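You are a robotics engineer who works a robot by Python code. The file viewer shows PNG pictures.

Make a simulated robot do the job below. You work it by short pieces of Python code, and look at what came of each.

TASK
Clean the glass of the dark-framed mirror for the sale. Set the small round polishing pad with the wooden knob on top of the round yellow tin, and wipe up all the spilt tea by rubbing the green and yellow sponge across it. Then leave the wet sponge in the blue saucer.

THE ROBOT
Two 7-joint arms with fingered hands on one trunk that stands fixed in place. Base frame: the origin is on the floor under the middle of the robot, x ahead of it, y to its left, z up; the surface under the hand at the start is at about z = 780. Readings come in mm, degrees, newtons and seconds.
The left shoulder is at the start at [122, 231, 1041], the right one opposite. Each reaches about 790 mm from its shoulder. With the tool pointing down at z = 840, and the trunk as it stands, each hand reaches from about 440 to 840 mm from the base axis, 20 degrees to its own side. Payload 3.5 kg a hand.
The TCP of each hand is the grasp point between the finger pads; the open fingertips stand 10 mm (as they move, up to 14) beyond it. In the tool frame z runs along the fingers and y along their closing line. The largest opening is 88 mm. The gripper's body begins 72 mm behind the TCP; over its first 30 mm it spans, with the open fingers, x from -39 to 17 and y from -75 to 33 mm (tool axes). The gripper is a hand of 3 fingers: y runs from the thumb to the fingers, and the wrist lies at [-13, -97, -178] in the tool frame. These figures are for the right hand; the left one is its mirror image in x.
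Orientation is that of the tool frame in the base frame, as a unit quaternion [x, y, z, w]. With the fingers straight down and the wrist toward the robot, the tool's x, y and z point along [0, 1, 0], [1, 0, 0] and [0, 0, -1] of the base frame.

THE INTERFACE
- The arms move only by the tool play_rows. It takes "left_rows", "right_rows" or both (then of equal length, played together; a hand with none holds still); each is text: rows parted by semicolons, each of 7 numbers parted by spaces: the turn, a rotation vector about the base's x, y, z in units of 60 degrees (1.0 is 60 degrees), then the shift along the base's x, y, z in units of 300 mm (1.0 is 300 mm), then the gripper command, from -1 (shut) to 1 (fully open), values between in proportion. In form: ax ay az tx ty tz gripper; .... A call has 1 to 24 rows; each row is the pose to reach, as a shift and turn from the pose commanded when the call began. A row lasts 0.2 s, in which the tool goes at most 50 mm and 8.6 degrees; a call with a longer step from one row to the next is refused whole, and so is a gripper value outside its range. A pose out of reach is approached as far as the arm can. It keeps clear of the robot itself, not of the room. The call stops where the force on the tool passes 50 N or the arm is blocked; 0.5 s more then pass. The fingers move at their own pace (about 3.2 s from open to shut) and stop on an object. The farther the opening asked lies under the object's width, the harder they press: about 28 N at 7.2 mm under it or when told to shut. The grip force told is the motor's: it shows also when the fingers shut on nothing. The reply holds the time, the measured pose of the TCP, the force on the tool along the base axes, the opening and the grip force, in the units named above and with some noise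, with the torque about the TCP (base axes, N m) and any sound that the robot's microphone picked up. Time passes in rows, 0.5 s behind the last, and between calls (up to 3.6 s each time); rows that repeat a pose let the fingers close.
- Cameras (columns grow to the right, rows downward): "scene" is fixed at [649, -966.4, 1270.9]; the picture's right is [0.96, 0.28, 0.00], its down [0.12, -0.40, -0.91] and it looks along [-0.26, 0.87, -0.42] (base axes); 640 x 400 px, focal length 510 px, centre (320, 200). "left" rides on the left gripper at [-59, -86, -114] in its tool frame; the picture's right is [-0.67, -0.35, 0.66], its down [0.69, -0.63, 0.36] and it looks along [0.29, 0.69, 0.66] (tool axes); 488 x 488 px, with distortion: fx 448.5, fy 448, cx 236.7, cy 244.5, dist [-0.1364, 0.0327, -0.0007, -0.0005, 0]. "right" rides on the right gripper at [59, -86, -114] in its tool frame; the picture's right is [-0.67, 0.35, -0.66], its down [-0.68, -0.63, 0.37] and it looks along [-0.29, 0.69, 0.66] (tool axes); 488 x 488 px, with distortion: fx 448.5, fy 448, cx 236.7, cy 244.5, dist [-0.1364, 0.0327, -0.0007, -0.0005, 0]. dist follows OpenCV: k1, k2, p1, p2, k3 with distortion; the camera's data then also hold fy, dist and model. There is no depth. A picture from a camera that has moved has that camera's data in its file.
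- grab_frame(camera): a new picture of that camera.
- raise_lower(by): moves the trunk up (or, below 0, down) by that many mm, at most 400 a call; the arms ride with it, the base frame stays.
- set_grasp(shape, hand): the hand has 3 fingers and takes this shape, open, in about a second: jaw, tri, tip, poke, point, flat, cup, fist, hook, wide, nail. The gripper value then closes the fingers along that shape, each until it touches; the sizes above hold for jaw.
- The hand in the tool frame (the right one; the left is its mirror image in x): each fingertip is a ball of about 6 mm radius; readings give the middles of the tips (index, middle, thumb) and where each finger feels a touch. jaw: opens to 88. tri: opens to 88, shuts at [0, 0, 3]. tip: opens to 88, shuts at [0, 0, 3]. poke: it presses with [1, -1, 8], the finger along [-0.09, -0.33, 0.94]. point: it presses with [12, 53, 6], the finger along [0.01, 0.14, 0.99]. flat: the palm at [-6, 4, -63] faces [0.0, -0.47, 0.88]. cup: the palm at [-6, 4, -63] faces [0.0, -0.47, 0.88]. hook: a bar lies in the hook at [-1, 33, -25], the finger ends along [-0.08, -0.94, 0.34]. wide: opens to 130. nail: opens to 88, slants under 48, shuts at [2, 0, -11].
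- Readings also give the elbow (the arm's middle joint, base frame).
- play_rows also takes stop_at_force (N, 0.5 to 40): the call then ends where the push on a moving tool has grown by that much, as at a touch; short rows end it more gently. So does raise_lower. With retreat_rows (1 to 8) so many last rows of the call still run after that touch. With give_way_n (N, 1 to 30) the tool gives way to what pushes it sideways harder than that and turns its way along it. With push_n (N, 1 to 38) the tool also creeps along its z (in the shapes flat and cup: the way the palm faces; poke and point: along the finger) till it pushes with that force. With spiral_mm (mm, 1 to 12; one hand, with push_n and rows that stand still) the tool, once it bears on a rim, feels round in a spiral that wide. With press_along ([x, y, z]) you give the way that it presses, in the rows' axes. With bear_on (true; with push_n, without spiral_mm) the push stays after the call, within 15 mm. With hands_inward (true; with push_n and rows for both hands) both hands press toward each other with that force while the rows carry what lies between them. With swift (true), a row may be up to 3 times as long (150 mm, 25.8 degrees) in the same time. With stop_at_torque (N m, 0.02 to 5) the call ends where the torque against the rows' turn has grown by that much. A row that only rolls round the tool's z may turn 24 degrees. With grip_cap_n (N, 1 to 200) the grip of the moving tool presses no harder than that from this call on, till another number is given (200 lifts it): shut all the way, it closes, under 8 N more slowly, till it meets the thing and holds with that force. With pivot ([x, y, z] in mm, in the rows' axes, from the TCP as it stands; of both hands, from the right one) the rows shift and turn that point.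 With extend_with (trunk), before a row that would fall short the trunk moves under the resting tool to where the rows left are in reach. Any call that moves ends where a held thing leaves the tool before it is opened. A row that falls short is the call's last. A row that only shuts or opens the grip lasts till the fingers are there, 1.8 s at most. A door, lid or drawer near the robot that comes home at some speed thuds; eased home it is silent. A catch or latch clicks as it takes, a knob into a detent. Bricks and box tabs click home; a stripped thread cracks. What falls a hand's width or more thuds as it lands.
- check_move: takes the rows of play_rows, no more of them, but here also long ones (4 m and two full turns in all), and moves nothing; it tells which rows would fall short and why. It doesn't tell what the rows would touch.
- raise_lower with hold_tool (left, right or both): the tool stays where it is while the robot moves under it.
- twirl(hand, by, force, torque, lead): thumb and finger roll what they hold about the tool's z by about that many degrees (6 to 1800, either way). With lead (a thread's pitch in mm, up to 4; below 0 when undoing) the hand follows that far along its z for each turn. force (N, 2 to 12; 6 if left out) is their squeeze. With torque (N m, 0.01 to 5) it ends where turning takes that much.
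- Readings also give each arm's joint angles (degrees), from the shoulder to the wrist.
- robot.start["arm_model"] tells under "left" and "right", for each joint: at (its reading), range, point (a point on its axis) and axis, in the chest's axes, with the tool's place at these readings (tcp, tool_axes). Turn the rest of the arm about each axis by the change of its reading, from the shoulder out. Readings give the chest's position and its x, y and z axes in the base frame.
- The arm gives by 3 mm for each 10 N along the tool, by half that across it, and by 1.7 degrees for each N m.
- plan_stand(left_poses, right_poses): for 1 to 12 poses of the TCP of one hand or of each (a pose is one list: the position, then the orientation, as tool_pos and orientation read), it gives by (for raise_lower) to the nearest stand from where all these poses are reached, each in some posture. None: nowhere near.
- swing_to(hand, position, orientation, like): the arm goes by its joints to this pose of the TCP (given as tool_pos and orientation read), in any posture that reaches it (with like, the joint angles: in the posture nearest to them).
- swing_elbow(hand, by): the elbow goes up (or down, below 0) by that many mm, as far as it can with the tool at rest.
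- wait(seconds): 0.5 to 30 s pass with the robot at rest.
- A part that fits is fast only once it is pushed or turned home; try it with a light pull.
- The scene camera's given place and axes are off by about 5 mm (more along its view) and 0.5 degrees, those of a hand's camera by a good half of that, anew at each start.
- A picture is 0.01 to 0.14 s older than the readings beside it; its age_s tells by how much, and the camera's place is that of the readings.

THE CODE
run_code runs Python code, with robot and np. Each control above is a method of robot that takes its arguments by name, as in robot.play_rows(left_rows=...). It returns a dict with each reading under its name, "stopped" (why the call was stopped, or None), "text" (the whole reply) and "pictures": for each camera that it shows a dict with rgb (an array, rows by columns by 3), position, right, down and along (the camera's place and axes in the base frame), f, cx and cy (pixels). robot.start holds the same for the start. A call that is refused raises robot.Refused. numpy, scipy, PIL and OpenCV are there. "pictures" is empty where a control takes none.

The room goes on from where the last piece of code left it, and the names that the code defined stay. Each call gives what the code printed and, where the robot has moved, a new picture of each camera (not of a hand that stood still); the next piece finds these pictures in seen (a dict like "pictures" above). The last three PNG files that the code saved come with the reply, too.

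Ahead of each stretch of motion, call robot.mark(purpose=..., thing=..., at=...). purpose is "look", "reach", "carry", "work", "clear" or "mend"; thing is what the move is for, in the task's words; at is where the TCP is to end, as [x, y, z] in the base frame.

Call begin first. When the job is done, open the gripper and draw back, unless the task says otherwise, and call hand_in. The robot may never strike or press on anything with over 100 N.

Request:
begin()

```text
The code runs in /workdir/runs/start0.
clock: 0.0
left_tool_pos: [539.6, 109.3, 1087.3]
left_orientation: [0.707, 0.707, 0.0, 0.0]
left_contact_force: [-1.0, 0.6, -0.1]
left_torque: [-0.04, 0.06, 0.01]
left_finger_gap: 87.8
left_gripper_force: 0.0
left_shape: jaw
left_fingertips: [[-5.6, 49.2, 2.3], [8.8, 50.0, 2.1], [-0.2, -50.5, 1.4]]
left_joint angles: [125.2, 63.2, -64.8, 104.9, 123.5, -116.8, 108.6]
left_elbow: [351.6, 378.4, 1173.9]
right_tool_pos: [422.4, -332.6, 1032.9]
right_orientation: [0.706, 0.708, 0.0, -0.002]
right_contact_force: [-0.8, 0.7, -0.2]
right_torque: [0.01, -0.03, 0.04]
right_finger_gap: 87.6
right_gripper_force: 0.1
right_shape: jaw
right_fingertips: [[4.6, 50.0, 1.8], [-9.1, 49.5, 3.4], [-0.1, -49.9, 1.1]]
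right_joint angles: [56.9, 141.7, -23.0, 129.9, 134.7, -58.0, 48.8]
right_elbow: [57.4, -446.2, 1229.0]
trunk travel left (down, up): [-116.0, 338.0]
chest position: [62.9, -0.6, 1027.4]
chest axes: [[0.9541, 0.0006, -0.2995], [-0.0004, 1.0, 0.0006], [0.2995, -0.0005, 0.9541]]
at 0 s; pictures: scene, right, left
```

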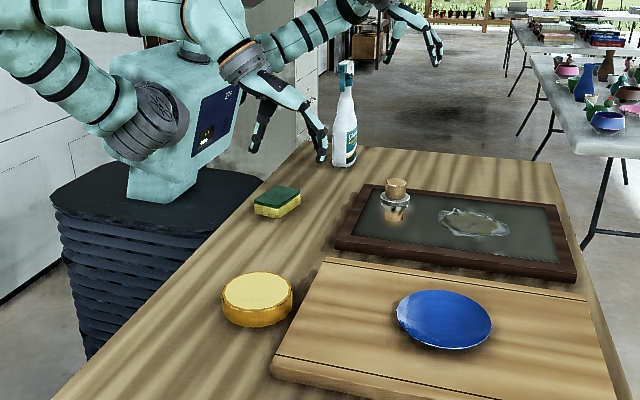

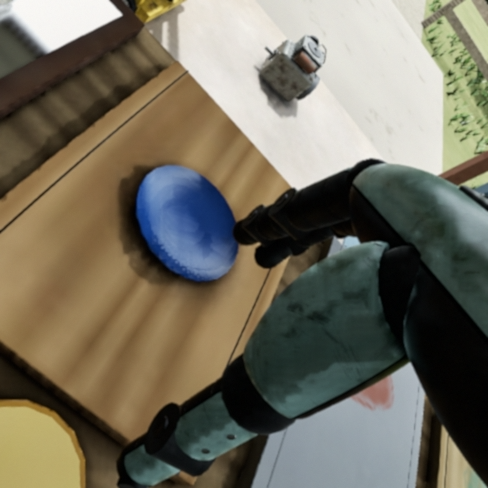

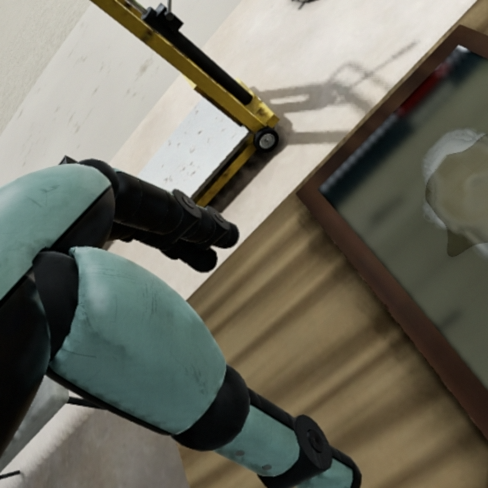

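```python
from PIL import Image
import cv2, json
P=robot.start['pictures']
for k,p in P.items():
    print(k,{a:b for a,b in p.items() if a!='rgb'})
print({k:v for k,v in robot.start.items() if k not in('pictures','text')})
def save(p,name,box=None,s=3):
    im=Image.fromarray(p['rgb'])
    if box: im=im.crop(box)
    im=im.resize((im.width*s,im.height*s),Image.BICUBIC); im.save(name)
save(P['scene'],'a.png',(200,140,600,400),4)
save(P['scene'],'b.png',(330,160,530,260),8)
```

```text
scene {'position': array([ 649. , -966.4, 1270.9]), 'right': array([0.9586, 0.2847, 0.    ]), 'down': array([ 0.1193, -0.4015, -0.908 ]), 'along': array([-0.2585,  0.8705, -0.4189]), 'f': 510.1, 'cx': 320.0, 'cy': 200.0, 'age_s': 0.04}
right {'position': array([ 338.7, -273.9, 1146.5]), 'right': array([ 0.3495, -0.6707,  0.6542]), 'down': array([-0.6291, -0.6854, -0.3667]), 'along': array([ 0.6944, -0.2834, -0.6615]), 'f': 448.5, 'cx': 236.7, 'cy': 244.5, 'fy': 448.0, 'dist': array([-0.1364,  0.0327, -0.0007, -0.0005,  0.    ]), 'model': 'radial', 'age_s': 0.029}
left {'position': array([ 453.6,   51.2, 1200.8]), 'right': array([-0.3465, -0.6697, -0.6568]), 'down': array([-0.6311,  0.6845, -0.3649]), 'along': array([ 0.694 ,  0.288 , -0.6598]), 'f': 448.5, 'cx': 236.7, 'cy': 244.5, 'fy': 448.0, 'dist': array([-0.1364,  0.0327, -0.0007, -0.0005,  0.    ]), 'model': 'radial', 'age_s': 0.019}
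{'stopped': None, 'clock': 0.0, 'left_tool_pos': [539.6, 109.3, 1087.3], 'left_orientation': [0.707, 0.707, 0.0, 0.0], 'left_contact_force': [-1.0, 0.6, -0.1], 'left_torque': [-0.04, 0.06, 0.01], 'left_finger_gap': 87.8, 'left_gripper_force': 0.0, 'left_shape': 'jaw', 'left_fingertips': [[-5.6, 49.2, 2.3], [8.8, 50.0, 2.1], [-0.2, -50.5, 1.4]], 'left_joint angles': [125.2, 63.2, -64.8, 104.9, 123.5, -116.8, 108.6], 'left_elbow': [351.6, 378.4, 1173.9], 'right_tool_pos': [422.4, -332.6, 1032.9], 'right_orientation': [0.706, 0.708, 0.0, -0.002], 'right_contact_force': [-0.8, 0.7, -0.2], 'right_torque': [0.01, -0.03, 0.04], 'right_finger_gap': 87.6, 'right_gripper_force': 0.1, 'right_shape': 'jaw', 'right_fingertips': [[4.6, 50.0, 1.8], [-9.1, 49.5, 3.4], [-0.1, -49.9, 1.1]], 'right_joint angles': [56.9, 141.7, -23.0, 129.9, 134.7, -58.0, 48.8], 'right_elbow': [57.4, -446.2, 1229.0], 'trunk travel left (down, up)': [-116.0, 338.0], 'chest position': [62.9, -0.6, 1027.4], 'chest axes': [[0.9541, 0.0006, -0.2995], [-0.0004, 1.0, 0.0006], [0.2995, -0.0005, 0.9541]], 'arm_model': {'left': {'at': [125.15, 63.2, -64.77, 104.88, 123.51, -116.84, 108.61], 'range': [[-66.0, 170.0], [-23.0, 147.0], [-147.0, 147.0], [2.0, 144.0], [-164.0, 164.0], [-164.0, 164.0], [-172.0, 172.0]], 'point': [[36.1, 173.7, 0.3], [52.3, 231.8, 30.3], [103.4, 283.2, 84.2], [230.9, 379.8, 224.5], [260.7, 304.3, 275.7], [286.0, 123.0, 341.1], [330.9, 123.0, 309.3]], 'axis': [[0.0009, -0.9555, -0.2949], [-0.5786, -0.241, 0.7792], [-0.5658, -0.5694, -0.5963], [0.7738, -0.1169, -0.6226], [-0.13, 0.9326, -0.3367], [-0.8826, 0.2759, -0.3808], [-0.816, 0.0002, 0.578]], 'slides': [False, False, False, False, False, False, False], 'tcp': [432.3, 110.3, 201.2], 'tool_axes': [[-0.0003, 1.0, -0.0006], [0.9527, 0.0004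, 0.3039], [0.3039, -0.0005, -0.9527]]}, 'right': {'at': [56.93, 141.69, -23.02, 129.91, 134.66, -58.05, 48.8], 'range': [[-66.0, 170.0], [-23.0, 147.0], [-147.0, 147.0], [2.0, 144.0], [-164.0, 164.0], [-164.0, 164.0], [-172.0, 172.0]], 'point': [[36.1, -172.4, 0.5], [52.7, -237.1, 9.2], [9.6, -299.9, 57.8], [-68.6, -447.5, 189.5], [17.1, -425.3, 226.4], [191.4, -343.8, 254.3], [236.2, -343.8, 222.4]], 'axis': [[-0.0012, -0.9552, 0.2961], [-0.5428, -0.248, -0.8024], [-0.4768, -0.6955, 0.5375], [-0.424, 0.7176, 0.5525], [0.8965, 0.419, 0.1438], [0.7855, -0.5699, 0.2413], [0.8148, -0.0002, -0.5798]], 'slides': [False, False, False, False, False, False, False], 'tcp': [337.4, -331.2, 114.0], 'tool_axes': [[-0.0004, 1.0, -0.0009], [0.9534, 0.0007, 0.3017], [0.3018, -0.0008, -0.9534]]}}}
at 0 s; pictures: a.png, b.png
```

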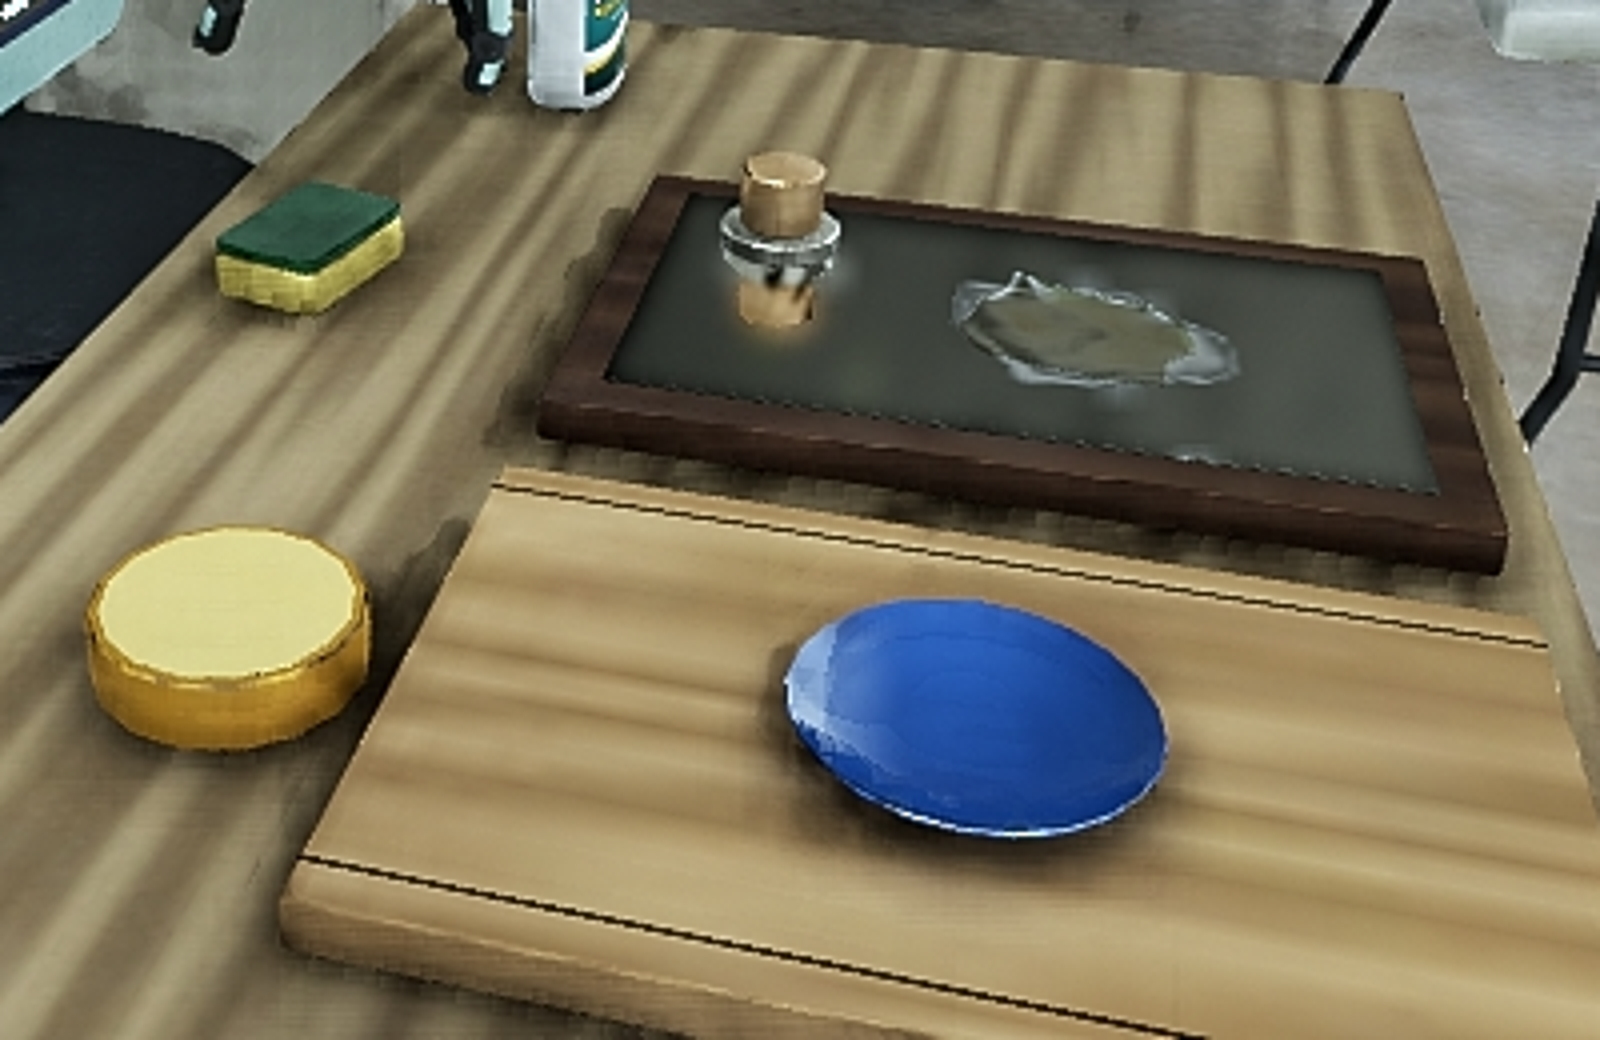

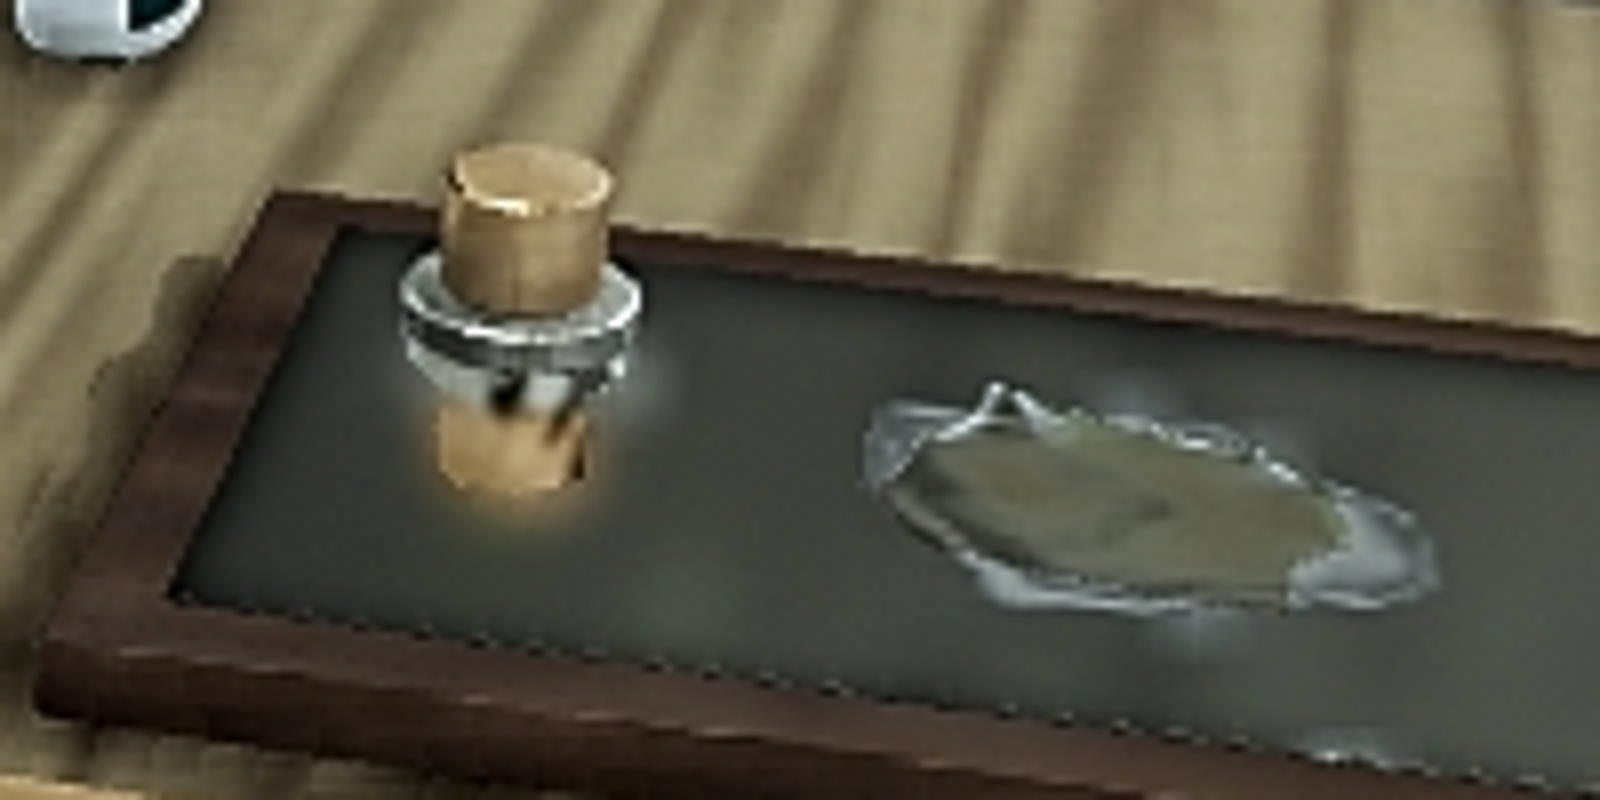

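```python
from scipy.spatial.transform import Rotation as Rot
np.set_printoptions(precision=1,suppress=True)
def ray(p,u,v):
    if 'dist' in p:
        K=np.array([[p['f'],0,p['cx']],[0,p['fy'],p['cy']],[0,0,1.]])
        x,y=cv2.undistortPoints(np.array([[[u,v]]],float),K,np.array(p['dist']))[0,0]
    else:
        x,y=(u-p['cx'])/p['f'],(v-p['cy'])/p['f']
    d=x*np.array(p['right'])+y*np.array(p['down'])+np.array(p['along'])
    return np.array(p['position'],float),d/np.linalg.norm(d)
def onz(p,u,v,z):
    o,d=ray(p,u,v); return o+d*(z-o[2])/d[2]
def proj(p,X):
    X=np.atleast_2d(np.array(X,float))-np.array(p['position'])
    c=np.stack([X@p['right'],X@p['down'],X@p['along']],1)
    if 'dist' in p:
        K=np.array([[p['f'],0,p['cx']],[0,p['fy'],p['cy']],[0,0,1.]])
        return cv2.projectPoints(c,np.zeros(3),np.zeros(3),K,np.array(p['dist']))[0][:,0]
    return np.stack([c[:,0]/c[:,2]*p['f']+p['cx'],c[:,1]/c[:,2]*p['f']+p['cy']],1)
def tri(*obs):
    A=np.zeros((3,3));b=np.zeros(3);rs=[]
    for p,u,v in obs:
        o,d=ray(p,u,v);M=np.eye(3)-np.outer(d,d);A+=M;b+=M@o;rs.append((o,M))
    X=np.linalg.solve(A,b)
    return X,[round(float(np.linalg.norm(M@(X-o))),1) for o,M in rs]
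S=P['scene'];L=P['left'];Rr=P['right']
A=lambda x,y:(200+x/4,140+y/4)
print('mirror far-left outer top',tri((S,*A(1424,260)),(L,297,193)))
print('mirror far-left inner',tri((S,*A(1381,271)),(L,320,191)))
print('mirror far-right outer top',tri((S,*A(1505,535)),(L,460,25),(Rr,144,26)))
print('mirror far-right inner',tri((S,*A(1440,495)),(L,459,45),(Rr,122,15)))
print('saucer',tri((S,*A(977,716)),(Rr,187,223)))
for z in (780,800):
  print(z)
  for n,pt in dict(m1=(540,400),m1b=(538,436),m2=(658,176),m3=(1424,260),m4=(1505,535),m4b=(1500,574),g1=(607,379),g2=(692,194),g3=(1381,271),g4=(1440,495),teaL=(950,300),teaR=(1240,365),teaT=(1020,272),teaB=(1100,388),pad=(780,250)).items():
    print(n,onz(S,*A(*pt),z))
for n,pt in dict(s1=(217,243),s2=(310,183),s3=(400,202),s4=(312,275)).items(): print(n,onz(S,*A(*pt),812))
for n,pt in dict(s1=(219,293),s3=(402,248),s4=(312,315),tinfront=(215,750)).items(): print(n,onz(S,*A(*pt),780))
for z in (810,815,820): print('tin',onz(S,*A(230,603),z),onz(S,*A(210,684),z))
save(L,'a.png',None,3);save(Rr,'b.png',None,3);save(S,'c.png',(210,170,320,340),9)
```

```text
mirror far-left outer top (array([851.9, 116.7, 808. ]), [1.5, 1.5])
mirror far-left inner (array([827.8,  93.9, 808. ]), [0.5, 0.5])
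mirror far-right outer top (array([ 855.5, -157. ,  806.1]), [3.2, 3.3, 2.5])
mirror far-right inner (array([ 832.6, -133.7,  808.1]), [3.1, 2.7, 1.9])
saucer (array([ 652.2, -355.3,  816.9]), [1.6, 1.6])
780
m1 [ 427.7 -117.6  780. ]
m1b [ 435.8 -151.6  780. ]
m2 [424.4 175.2 780. ]
m3 [862.6 179.1 780. ]
m4 [ 863.4 -113.9  780. ]
m4b [ 856.8 -147.2  780. ]
g1 [454.3 -87.4 780. ]
g2 [449.9 153.7 780. ]
g3 [838.  156.9 780. ]
g4 [840.3 -86.5 780. ]
teaL [611.3  51.8 780. ]
teaR [758.5  18.4 780. ]
teaT [645.7  98.4 780. ]
teaB [691.  -26.8 780. ]
pad [513.4  89.3 780. ]
800
m1 [ 436.7 -152.2  800. ]
m1b [ 444.5 -184.8  800. ]
m2 [433.6 128.7 800. ]
m3 [853.9 132.5 800. ]
m4 [ 854.7 -148.6  800. ]
m4b [ 848.3 -180.6  800. ]
g1 [ 462.2 -123.2  800. ]
g2 [458.  108.1 800. ]
g3 [830.3 111.1 800. ]
g4 [ 832.5 -122.3  800. ]
teaL [612.9  10.3 800. ]
teaR [754.1 -21.7 800. ]
teaT [645.8  55.1 800. ]
teaB [689.3 -65.  800. ]
pad [518.9  46.2 800. ]
s1 [232.  -56.5 812. ]
s2 [250.5  34.1 812. ]
s3 [308.5  23.1 812. ]
s4 [294.8 -79.  812. ]
s1 [229.6 -52.6 780. ]
s3 [306.6  30.6 780. ]
s4 [287.5 -63.  780. ]
tinfront [ 380.6 -409.1  780. ]
tin [ 367.3 -359.6  810. ] [ 380.3 -409.1  810. ]
tin [ 370.4 -366.2  815. ] [ 383.2 -415.1  815. ]
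tin [ 373.4 -372.8  820. ] [ 386.1 -421.2  820. ]
at 0 s; pictures: a.png, b.png, c.png
```

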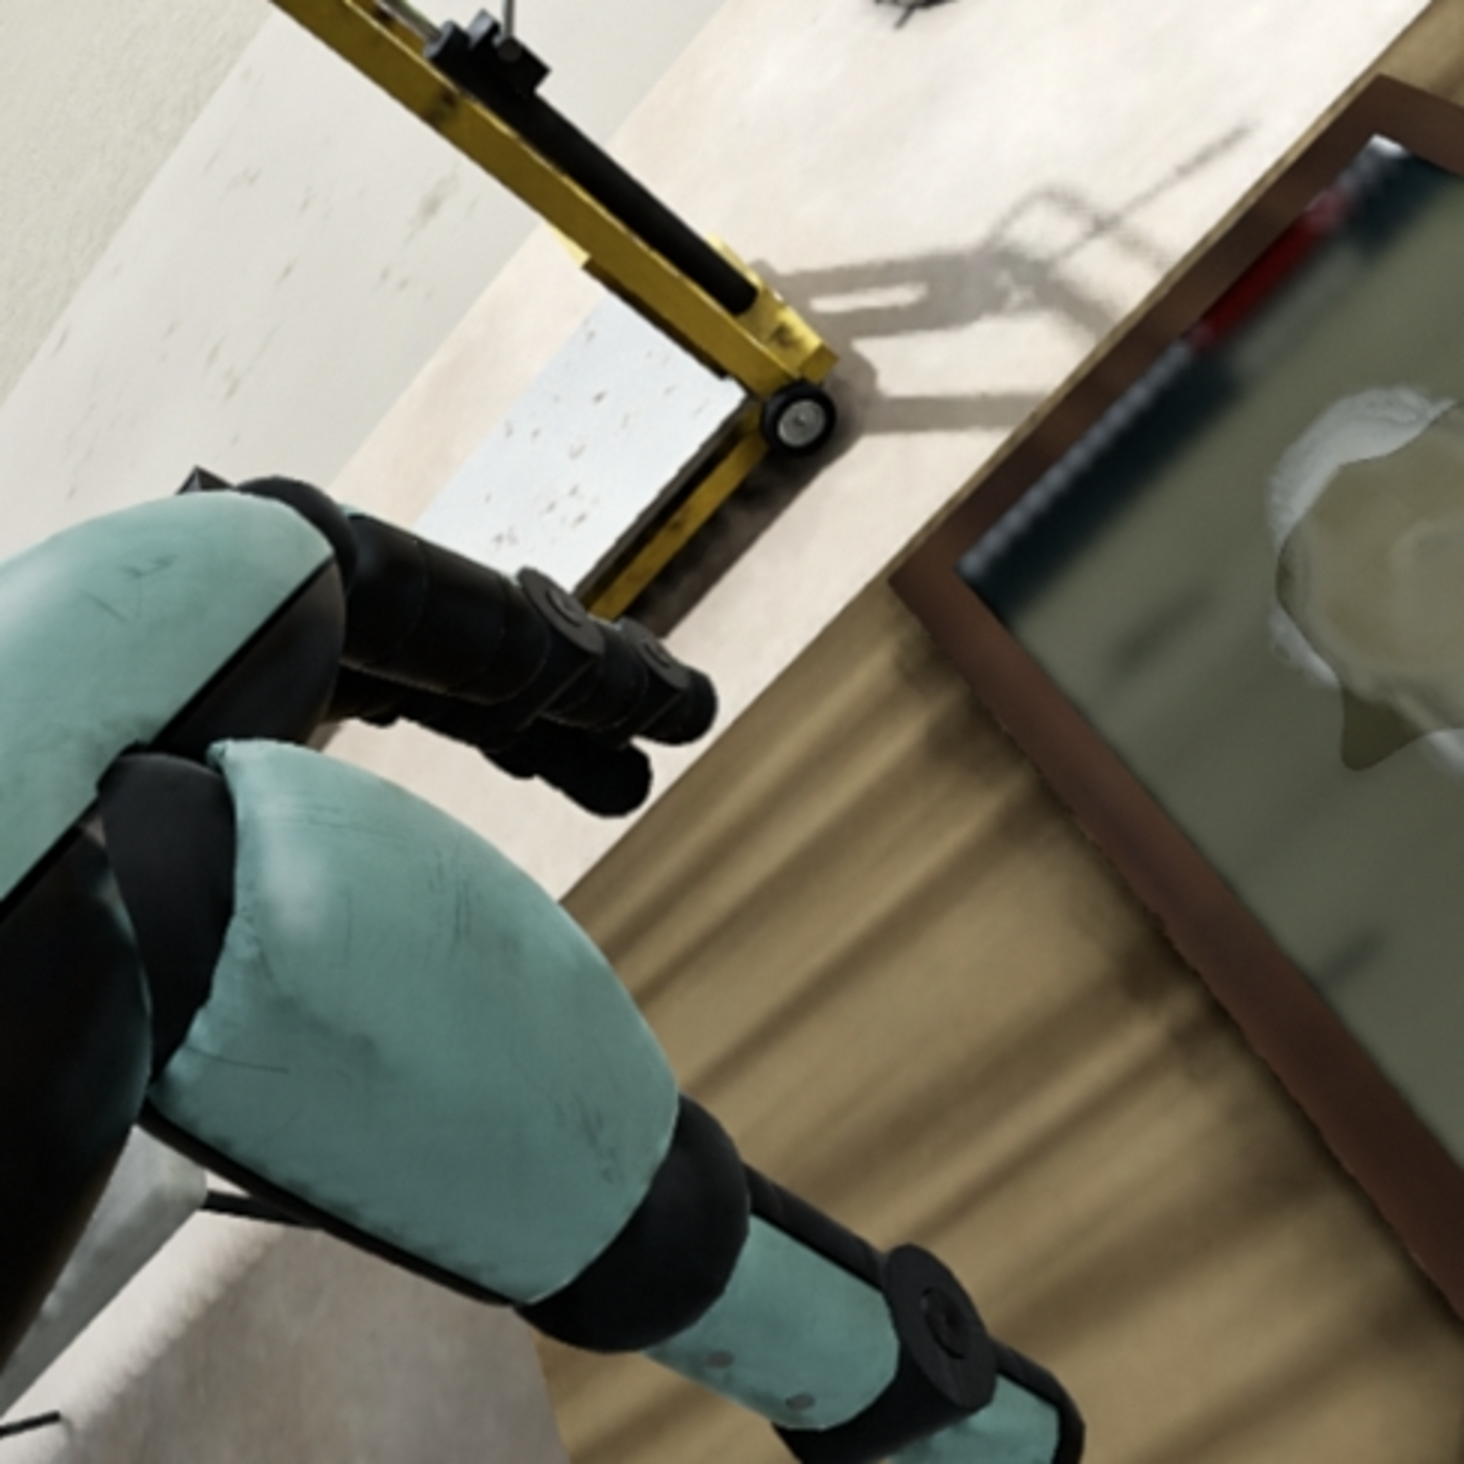

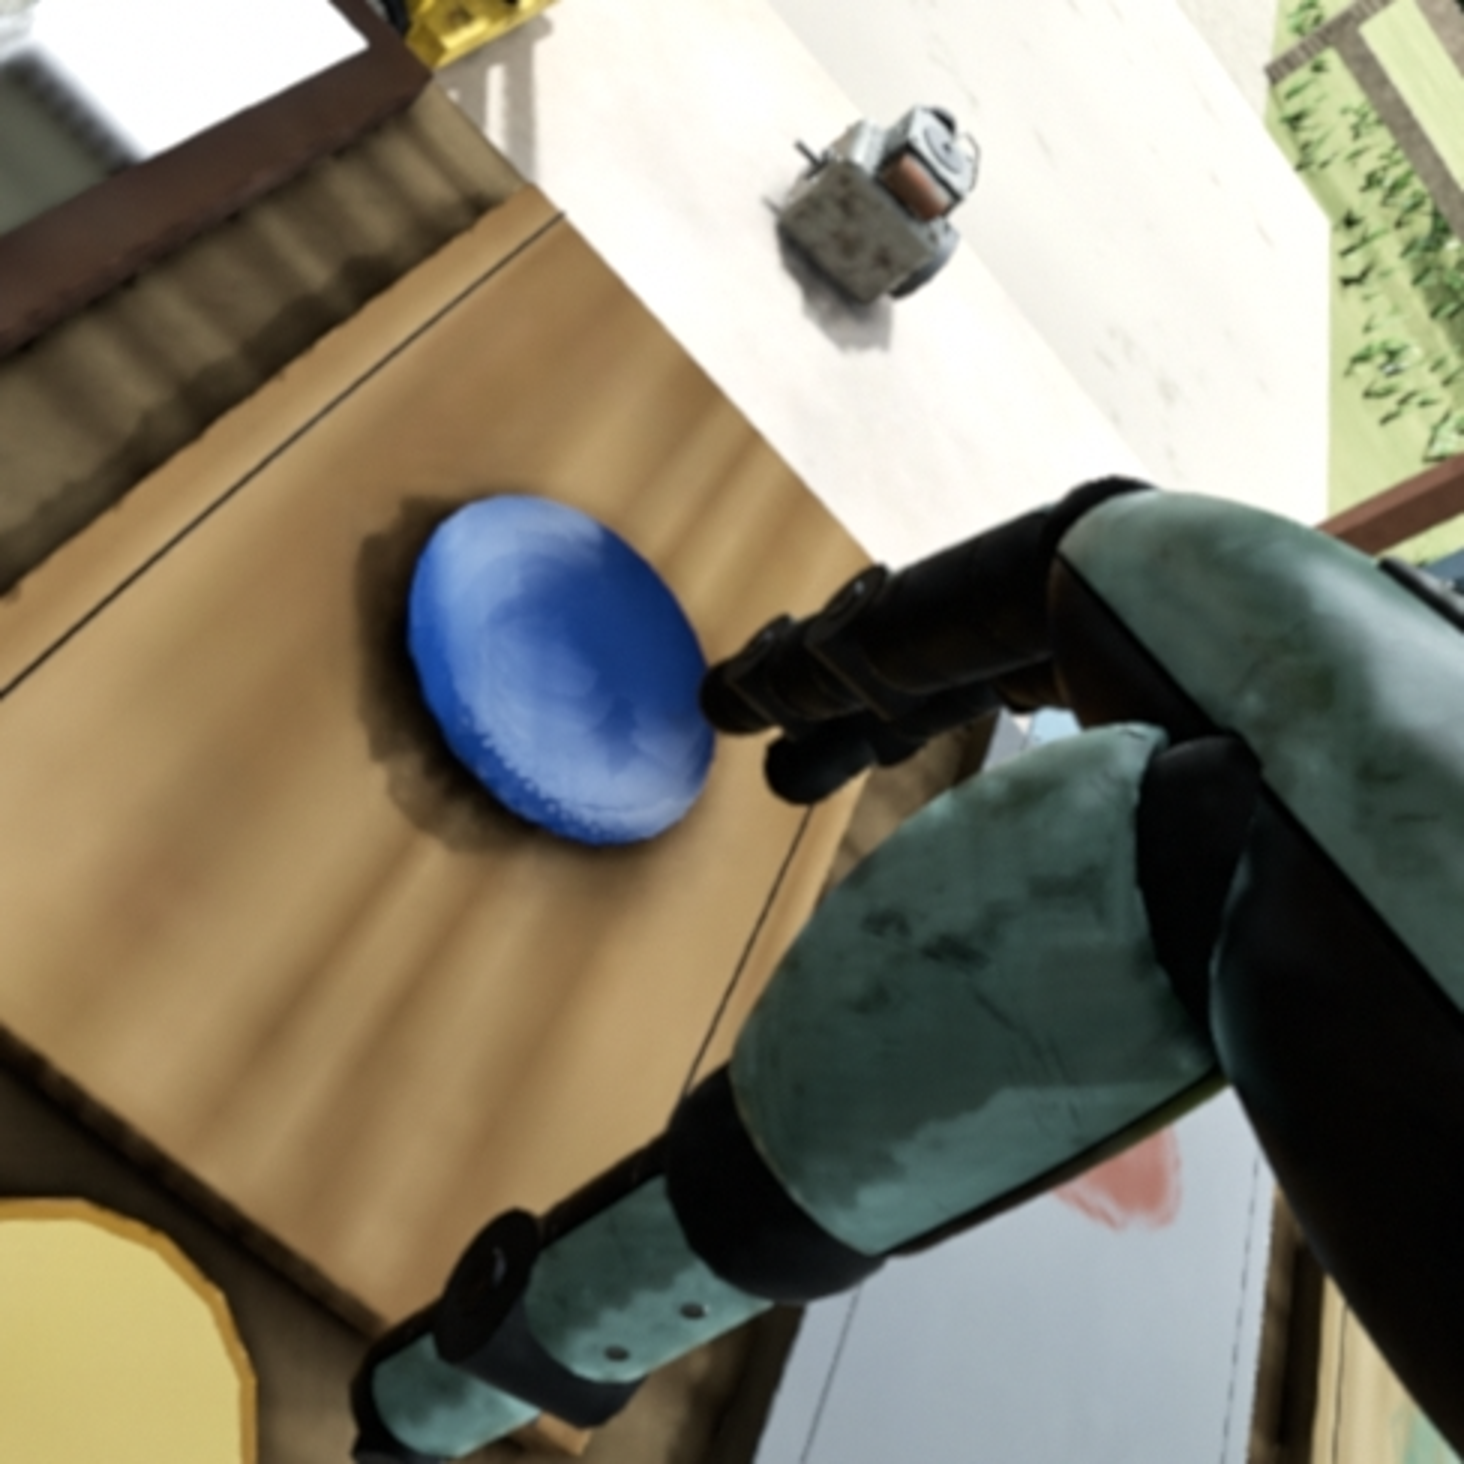

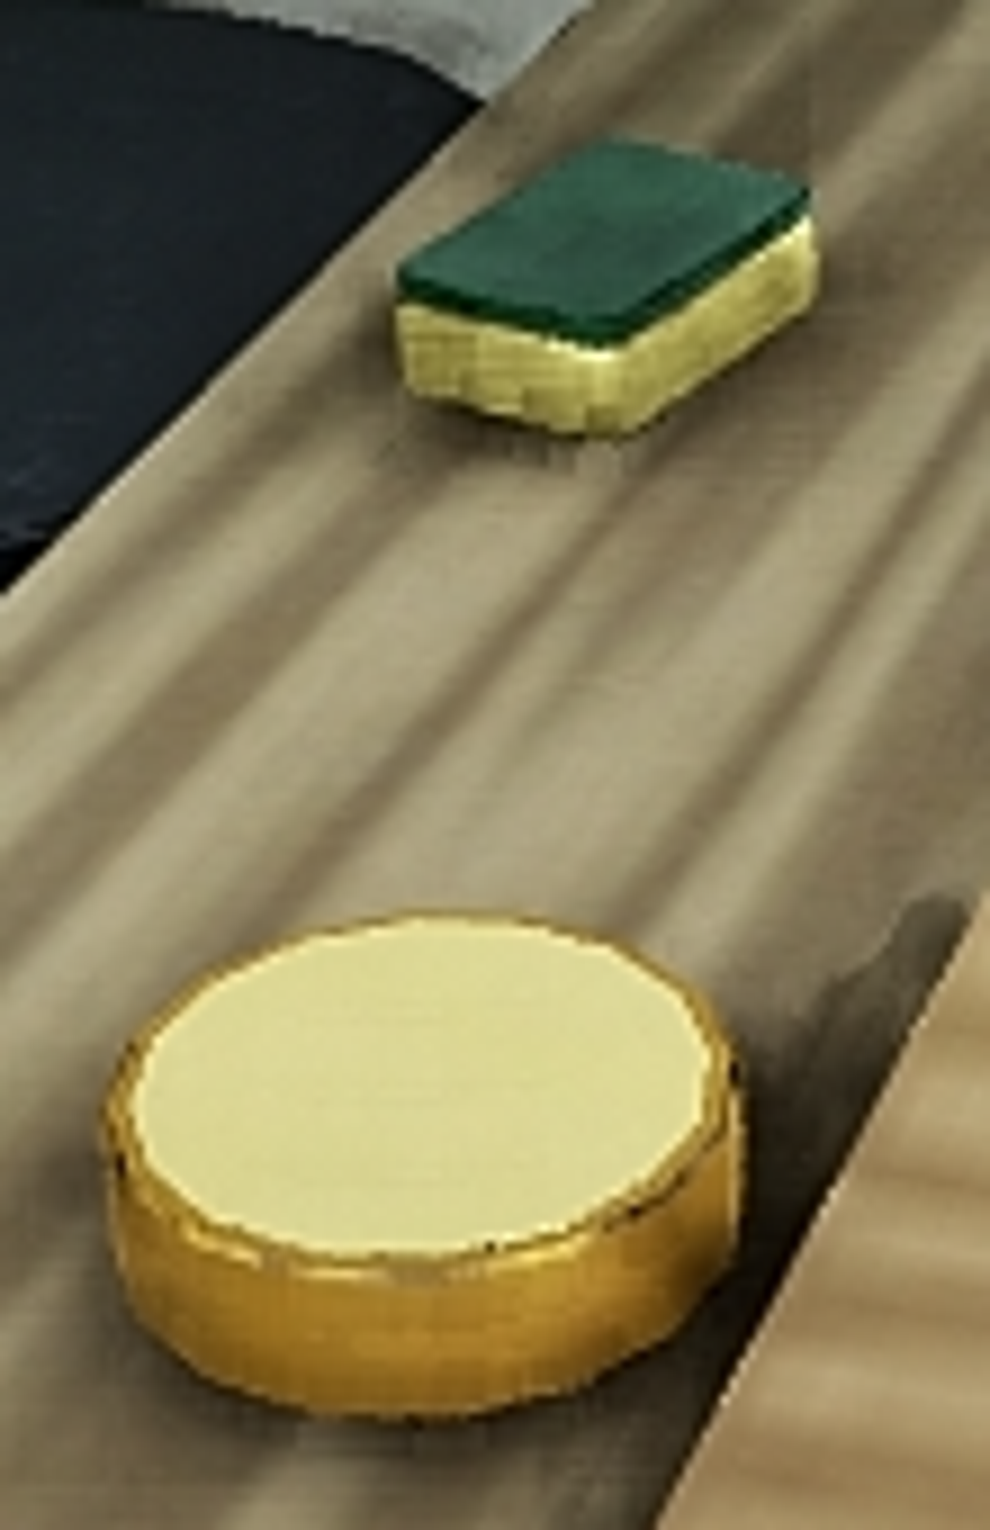

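```python
R0=Rot.from_quat([0.70711,0.70711,0,0])
def ori(yaw=0,pitch=0,roll=0):
    # yaw about base z; pitch about base y (before yaw), roll about base x
    return Rot.from_euler('z',yaw,degrees=True)*Rot.from_euler('y',pitch,degrees=True)*Rot.from_euler('x',roll,degrees=True)*R0
def pose(p,**k): return list(map(float,p))+list(map(float,ori(**k).as_quat()))
for yaw in (-10,35,80,125,170,-100):
    for hand in('right','left'):
        try:
            r=robot.plan_stand(**{hand+'_poses':[pose([272,-20,797],yaw=yaw),pose([272,-20,860],yaw=yaw)]})
            print(hand,yaw,r['text'])
        except Exception as e: print(hand,yaw,e)
for n,p in dict(pad=[520,45,830],tin=[367,-360,840],tea1=[600,0,817],tea2=[770,50,817],saucer=[652,-355,830]).items():
    for yaw in (-10,20,50,80):
        print(n,yaw,robot.plan_stand(right_poses=[pose(p,yaw=yaw)])['text'])
print(tri((L,460,25),(Rr,144,26)),tri((L,458.5,45),(Rr,123,15)))
for h in('left','right'):
    T=np.array(robot.start[h+'_tool_pos'])+Rot.from_quat(robot.start[h+'_orientation']).apply(robot.start[h+'_fingertips'])
    print(h,proj(S,T),proj(P[h],T))
save(S,'a.png',(230,90,350,180),10);save(S,'b.png',(370,10,470,90),10)
```

```text
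right -10 by: 100.0
left -10 by: 100.0
right 35 by: 200.0
left 35 by: 200.0
right 80 by: 100.0
left 80 by: 0.0
right 125 by: 0.0
left 125 by: 0.0
right 170 by: 0.0
left 170 by: 0.0
right -100 by: 0.0
left -100 by: 0.0
pad -10 by: 0.0
pad 20 by: 0.0
pad 50 by: 0.0
pad 80 by: 0.0
tin -10 by: 100.0
tin 20 by: 0.0
tin 50 by: 0.0
tin 80 by: 0.0
tea1 -10 by: 0.0
tea1 20 by: 0.0
tea1 50 by: 0.0
tea1 80 by: -100.0
tea2 -10 by: None
tea2 20 by: None
tea2 50 by: None
tea2 80 by: None
saucer -10 by: 0.0
saucer 20 by: -100.0
saucer 50 by: -100.0
saucer 80 by: -100.0
(array([ 863.6, -157.6,  801.5]), [0.2, 0.2]) (array([ 840. , -134.1,  804.7]), [0.7, 0.7])
left [[442.9  66.6]
 [443.8  65.3]
 [393.9  63.2]] [[222.3 227.3]
 [198.9 249.6]
 [326.4 461.9]]
right [[329.1 156.7]
 [326.  161.1]
 [260.3 150.3]] [[254.5 233. ]
 [272.9 257.6]
 [149.1 471. ]]
at 0 s; pictures: scene, a.png, b.png
```

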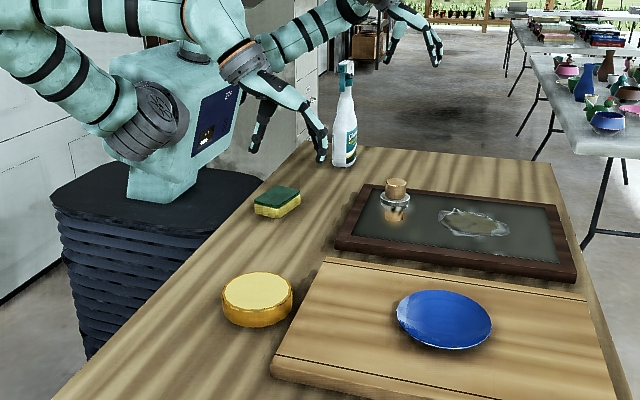

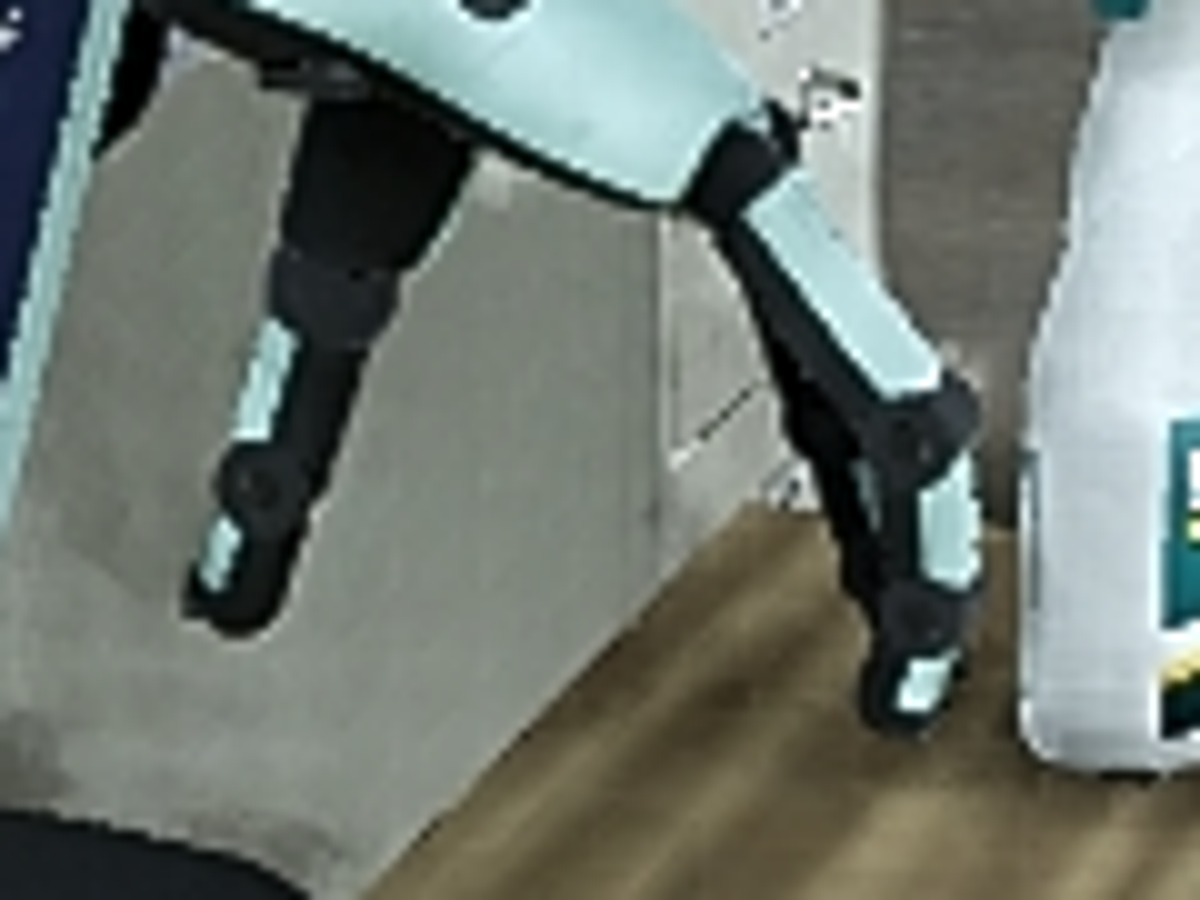

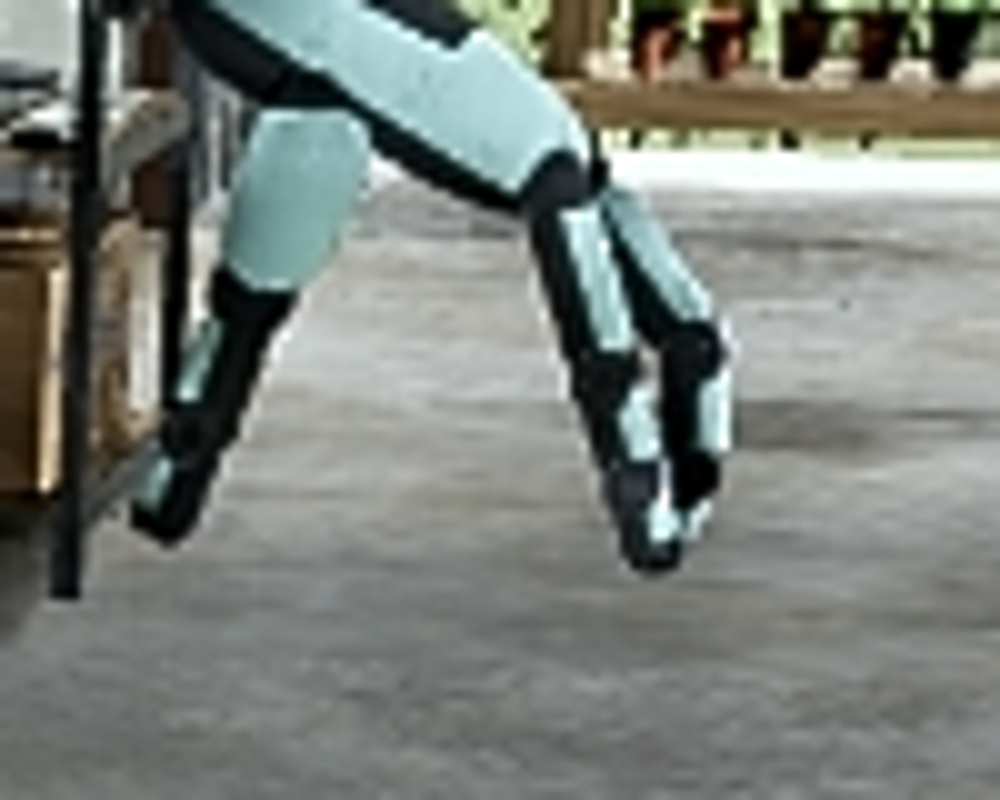

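```python
from scipy.optimize import least_squares
def adj(p,x):
    q=dict(p);M=np.stack([p['right'],p['down'],p['along']],1)
    U,_,Vt=np.linalg.svd(M);M=U@Vt
    q['position']=np.array(p['position'])+M@x[:3]
    M2=M@Rot.from_rotvec(np.radians(x[3:6])).as_matrix()
    q['right'],q['down'],q['along']=M2.T
    return q
def tips(r,h): return np.array(r[h+'_tool_pos'])+Rot.from_quat(r[h+'_orientation']).apply(r[h+'_fingertips'])
TL,TR=tips(robot.start,'left'),tips(robot.start,'right')
def mirror(m):
    cx,cy,th,a,b,w,z=m
    Rz=Rot.from_euler('z',th,degrees=True)
    f=lambda a,b:np.array([cx,cy,z])+Rz.apply([[-a,-b,0],[-a,b,0],[a,b,0],[a,-b,0]])
    return f(a,b),f(a-w,b-w)
def res(x):
    s,l,r=adj(S,x[:6]),adj(L,x[6:12]),adj(Rr,x[12:18]);O,I=mirror(x[18:25])
    e=[x[:6]/[5,5,8,.5,.5,.5],x[6:12]/[3,3,3,.3,.3,.3],x[12:18]/[3,3,3,.3,.3,.3]]
    def o(c,X,uv,sg): e.append(((proj(c,X)-np.array(uv))/sg).ravel())
    o(s,[TR[1],TR[2],TL[0],TL[2]],[(320.5,159.5),(254,149.7),(435.2,64.5),(386.5,61.8)],0.8)
    o(l,TL[:2],[(227.5,235.5),(205,260)],3);o(r,TR[:2],[(245,232),(267.5,256)],3)
    o(s,O,[A(540,400),A(658,176),A(1424,260),A(1507,535)],.7)
    o(s,I,[A(607,379),A(692,194),A(1381,271),A(1440,495)],.7)
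    B=O.copy();B[:,2]=x[25];e.append([(x[25]-780)/3])
    o(s,B[[0,3]],[A(538,436),A(1500,574)],1)
    o(l,[O[2],O[3],I[2],I[3]],[(296.5,193),(460,24.5),(319,190.5),(458.5,45)],1)
    o(r,[O[3],I[3]],[(144,25),(123,15)],1)
    return np.concatenate(e)
x0=np.zeros(26);x0[18:26]=[650,-20,0,210,140,23,802,780]
sol=least_squares(res,x0);X=sol.x
np.set_printoptions(precision=2)
print(X,sol.fun,sol.cost)
np.set_printoptions(precision=1)
CS,CL,CR=X[:6],X[6:12],X[12:18]
s,l,r_=adj(S,CS),adj(L,CL),adj(Rr,CR)
print(mirror(X[18:25]))
B_=lambda x,y:(330+x/8,160+y/8)
C_=lambda x,y:(210+x/9,170+y/9)
teaS=[(865,470),(880,405),(960,408),(1000,380),(1060,412),(1130,418),(1260,445),(1340,485),(1410,505),(1440,570),(1420,600),(1360,608),(1150,612),(1000,605),(965,565),(890,510)]
print(np.array([onz(s,*B_(*p),799) for p in teaS]))
print(np.array([onz(l,x/3,y/3,799) for x,y in [(1460,400),(1400,388),(1340,400),(1275,470),(1277,580),(1275,650),(1338,690),(1350,768),(1420,735),(1460,775)]]))
for z in(808,812):print('sponge',np.array([onz(s,*C_(*p),z) for p in [(392,272),(612,132),(815,182),(618,330)]]))
print('sponge b',np.array([onz(s,*C_(*p),780) for p in [(405,392),(822,295),(622,442)]]))
print('tin',onz(s,*C_(422,1085),810),onz(s,*C_(400,1275),810),onz(s,*C_(405,1420),780))
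print('pad',[onz(s,*B_(*p),z) for p,z in [((520,330),799),((521,295),810),((530,176),840),((530,176),845),((530,176),850),((402,295),810),((642,295),810),((445,180),845),((612,180),845)]])
print('saucer',tri((s,*A(977,716)),(r_,187,223)))
```

```text
[  0.23  -0.5   -4.73  -0.23   0.66   0.28  -1.74  -3.06   0.73   0.15
  -0.14   0.35   2.7    0.35   0.02  -0.09   0.02  -0.11 659.41 -20.25
  -0.05 208.49 138.87  23.88 802.06 781.58] [ 0.05 -0.1  -0.59 -0.46  1.32  0.57 -0.58 -1.02  0.24  0.51 -0.48  1.16
  0.9   0.12  0.01 -0.29  0.05 -0.37 -0.97  0.22  0.31 -0.63  0.37  0.67
  0.5  -0.08  0.02  0.14 -0.29 -0.58  0.95 -0.18 -0.38  0.05  0.69 -0.45
  0.29 -0.55 -0.29 -0.59  0.8  -0.49 -1.43  0.97 -0.17  0.25 -0.2   0.25
 -0.07  0.27  0.53  0.84  0.14 -0.28  0.16 -0.16 -0.11 -0.12 -0.14 -0.49
 -0.9   0.74  1.08  0.81 -0.29 -0.99  0.47] 11.171907009540194
(array([[ 450.8, -158.9,  802.1],
       [ 451. ,  118.8,  802.1],
       [ 868. ,  118.4,  802.1],
       [ 867.8, -159.3,  802.1]]), array([[ 474.7, -135.1,  802.1],
       [ 474.9,   94.9,  802.1],
       [ 844.1,   94.6,  802.1],
       [ 843.9, -135.4,  802.1]]))
[[629.6 -12.4 799. ]
 [630.8  27.  799. ]
 [651.1  30.9 799. ]
 [660.6  51.1 799. ]
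 [676.5  35.6 799. ]
 [694.2  37.  799. ]
 [726.8  29.9 799. ]
 [745.9  12.  799. ]
 [762.5   5.3 799. ]
 [768.  -28.6 799. ]
 [762.6 -45.8 799. ]
 [748.6 -53.8 799. ]
 [700.3 -69.6 799. ]
 [665.7 -75.8 799. ]
 [656.7 -57.5 799. ]
 [637.2 -33.1 799. ]]
[[734.9 -69.6 799. ]
 [755.8 -61.9 799. ]
 [770.4 -46.9 799. ]
 [768.6 -14.  799. ]
 [734.1  14.3 799. ]
 [714.2  31.9 799. ]
 [686.9  27.4 799. ]
 [663.7  42.2 799. ]
 [656.1  20.4 799. ]
 [637.8  21.  799. ]]
sponge [[240.8 -50.1 808. ]
 [262.3  44.3 808. ]
 [322.   28.4 808. ]
 [303.9 -65.4 808. ]]
sponge [[244.3 -58.  812. ]
 [265.6  35.6 812. ]
 [324.9  19.8 812. ]
 [306.9 -73.2 812. ]]
sponge b [[245.6 -57.3 780. ]
 [325.4  22.1 780. ]
 [304.8 -67.9 780. ]]
tin [ 376.  -361.8  810. ] [ 392.7 -412.1  810. ] [ 391.7 -411.7  780. ]
pad [array([532.8,  47.5, 799. ]), array([532.6,  46.4, 810. ]), array([531.4,  58.7, 840. ]), array([532.7,  46.8, 845. ]), array([534.1,  35. , 850. ]), array([501.4,  37.5, 810. ]), array([564.3,  55.4, 810. ]), array([511.2,  37.9, 845. ]), array([554.3,  50.1, 845. ])]
saucer (array([ 660.3, -358.6,  813.2]), [0.7, 0.7])
at 0 s; pictures: none, as the robot has not moved
```

```python
cur={h:dict(p=np.array(robot.start[h+'_tool_pos']),R=Rot.from_quat(robot.start[h+'_orientation']),g=1.0) for h in('left','right')}
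def rows_of(h,seq):
    c=cur[h];out=[]
    for p,R,g in seq:
        rv=np.degrees((R*c['R'].inv()).as_rotvec())/60;t=(np.array(p,float)-c['p'])/300
        out.append(' '.join('%.5f'%v for v in [*rv,*t,g]))
    return '; '.join(out)
def chk(h,seq):
    r=robot.check_move(**{h+'_rows':rows_of(h,[(p,R,1) for p,R in seq])});return r['text']
for p in([700,-15,815],[730,-15,815],[750,-15,815],[770,-15,815],[730,20,815]):
    for yaw in(-12,10,25):
        print(p,yaw,robot.plan_stand(right_poses=[pose(p,yaw=yaw)])['text'],'| L',robot.plan_stand(left_poses=[pose(p,yaw=-yaw)])['text'],'| pitched',robot.plan_stand(right_poses=[pose(p,yaw=yaw,pitch=-12)])['text'])
print(chk('right',[([500,0,930],ori(35)),([533,46,828],ori(35)),([533,46,890],ori(35)),([376,-362,890],ori(35)),([376,-362,840],ori(35))]))
print(chk('right',[([300,-100,930],ori(-12)),([285,-18,860],ori(-12)),([285,-18,797],ori(-12))]))
print(chk('right',[([350,-200,930],ori(60)),([300,-100,900],ori(120)),([285,-18,860],ori(167)),([285,-18,797],ori(167))]))
print(chk('right',[([600,-100,900],ori(15)),([620,-15,815],ori(15)),([700,-15,815],ori(15)),([730,-15,815],ori(15)),([760,-15,815],ori(15))]))
```

```text
[700, -15, 815] -12 by: -100.0 | L by: -100.0 | pitched by: -100.0
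[700, -15, 815] 10 by: -100.0 | L by: -100.0 | pitched by: -100.0
[700, -15, 815] 25 by: -100.0 | L by: -100.0 | pitched by: -100.0
[730, -15, 815] -12 by: -100.0 | L by: -100.0 | pitched by: -100.0
[730, -15, 815] 10 by: -100.0 | L by: -100.0 | pitched by: -100.0
[730, -15, 815] 25 by: -100.0 | L by: -100.0 | pitched by: -100.0
[750, -15, 815] -12 by: -100.0 | L by: -100.0 | pitched by: -100.0
[750, -15, 815] 10 by: -100.0 | L by: -100.0 | pitched by: -100.0
[750, -15, 815] 25 by: -100.0 | L by: -100.0 | pitched by: -100.0
[770, -15, 815] -12 by: None | L by: None | pitched by: -100.0
[770, -15, 815] 10 by: -100.0 | L by: -100.0 | pitched by: -100.0
[770, -15, 815] 25 by: -100.0 | L by: -100.0 | pitched by: -100.0
[730, 20, 815] -12 by: -100.0 | L by: -100.0 | pitched by: -100.0
[730, 20, 815] 10 by: -100.0 | L by: -100.0 | pitched by: -100.0
[730, 20, 815] 25 by: -100.0 | L by: -100.0 | pitched by: -100.0
every row is in reach
right fingertips at the last pose, as now bent (base frame): [[412.0, -329.0, 840.0], [421.0, -340.0, 839.0], [334.0, -390.0, 840.0]]
right hand would fall short: row 1, 2, 3 (row 1: joint 2, 4 at its end (1 is at the shoulder); short by 192.0 mm and 8.0 degrees; the last pose is in reach with the trunk moved by 50.0 mm; with extend_with the robot looks for a place from which the rows are in reach)
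right fingertips at the last pose, as now bent (base frame): [[333.0, -23.0, 797.0], [331.0, -37.0, 796.0], [235.0, -7.0, 797.0]]
right hand would fall short: row 1, 2, 3, 4 (row 1: joint 2, 4, 5 at its end (1 is at the shoulder); short by 44.0 mm and 15.0 degrees; another posture of the arm reaches the last pose; with extend_with the robot looks for a place from which the rows are in reach)
right fingertips at the last pose, as now bent (base frame): [[235.0, -11.0, 797.0], [237.0, 3.0, 796.0], [333.0, -29.0, 797.0]]
every row is in reach
right fingertips at the last pose, as now bent (base frame): [[805.0, 3.0, 815.0], [810.0, -10.0, 814.0], [711.0, -27.0, 815.0]]
at 0 s; pictures: scene
```

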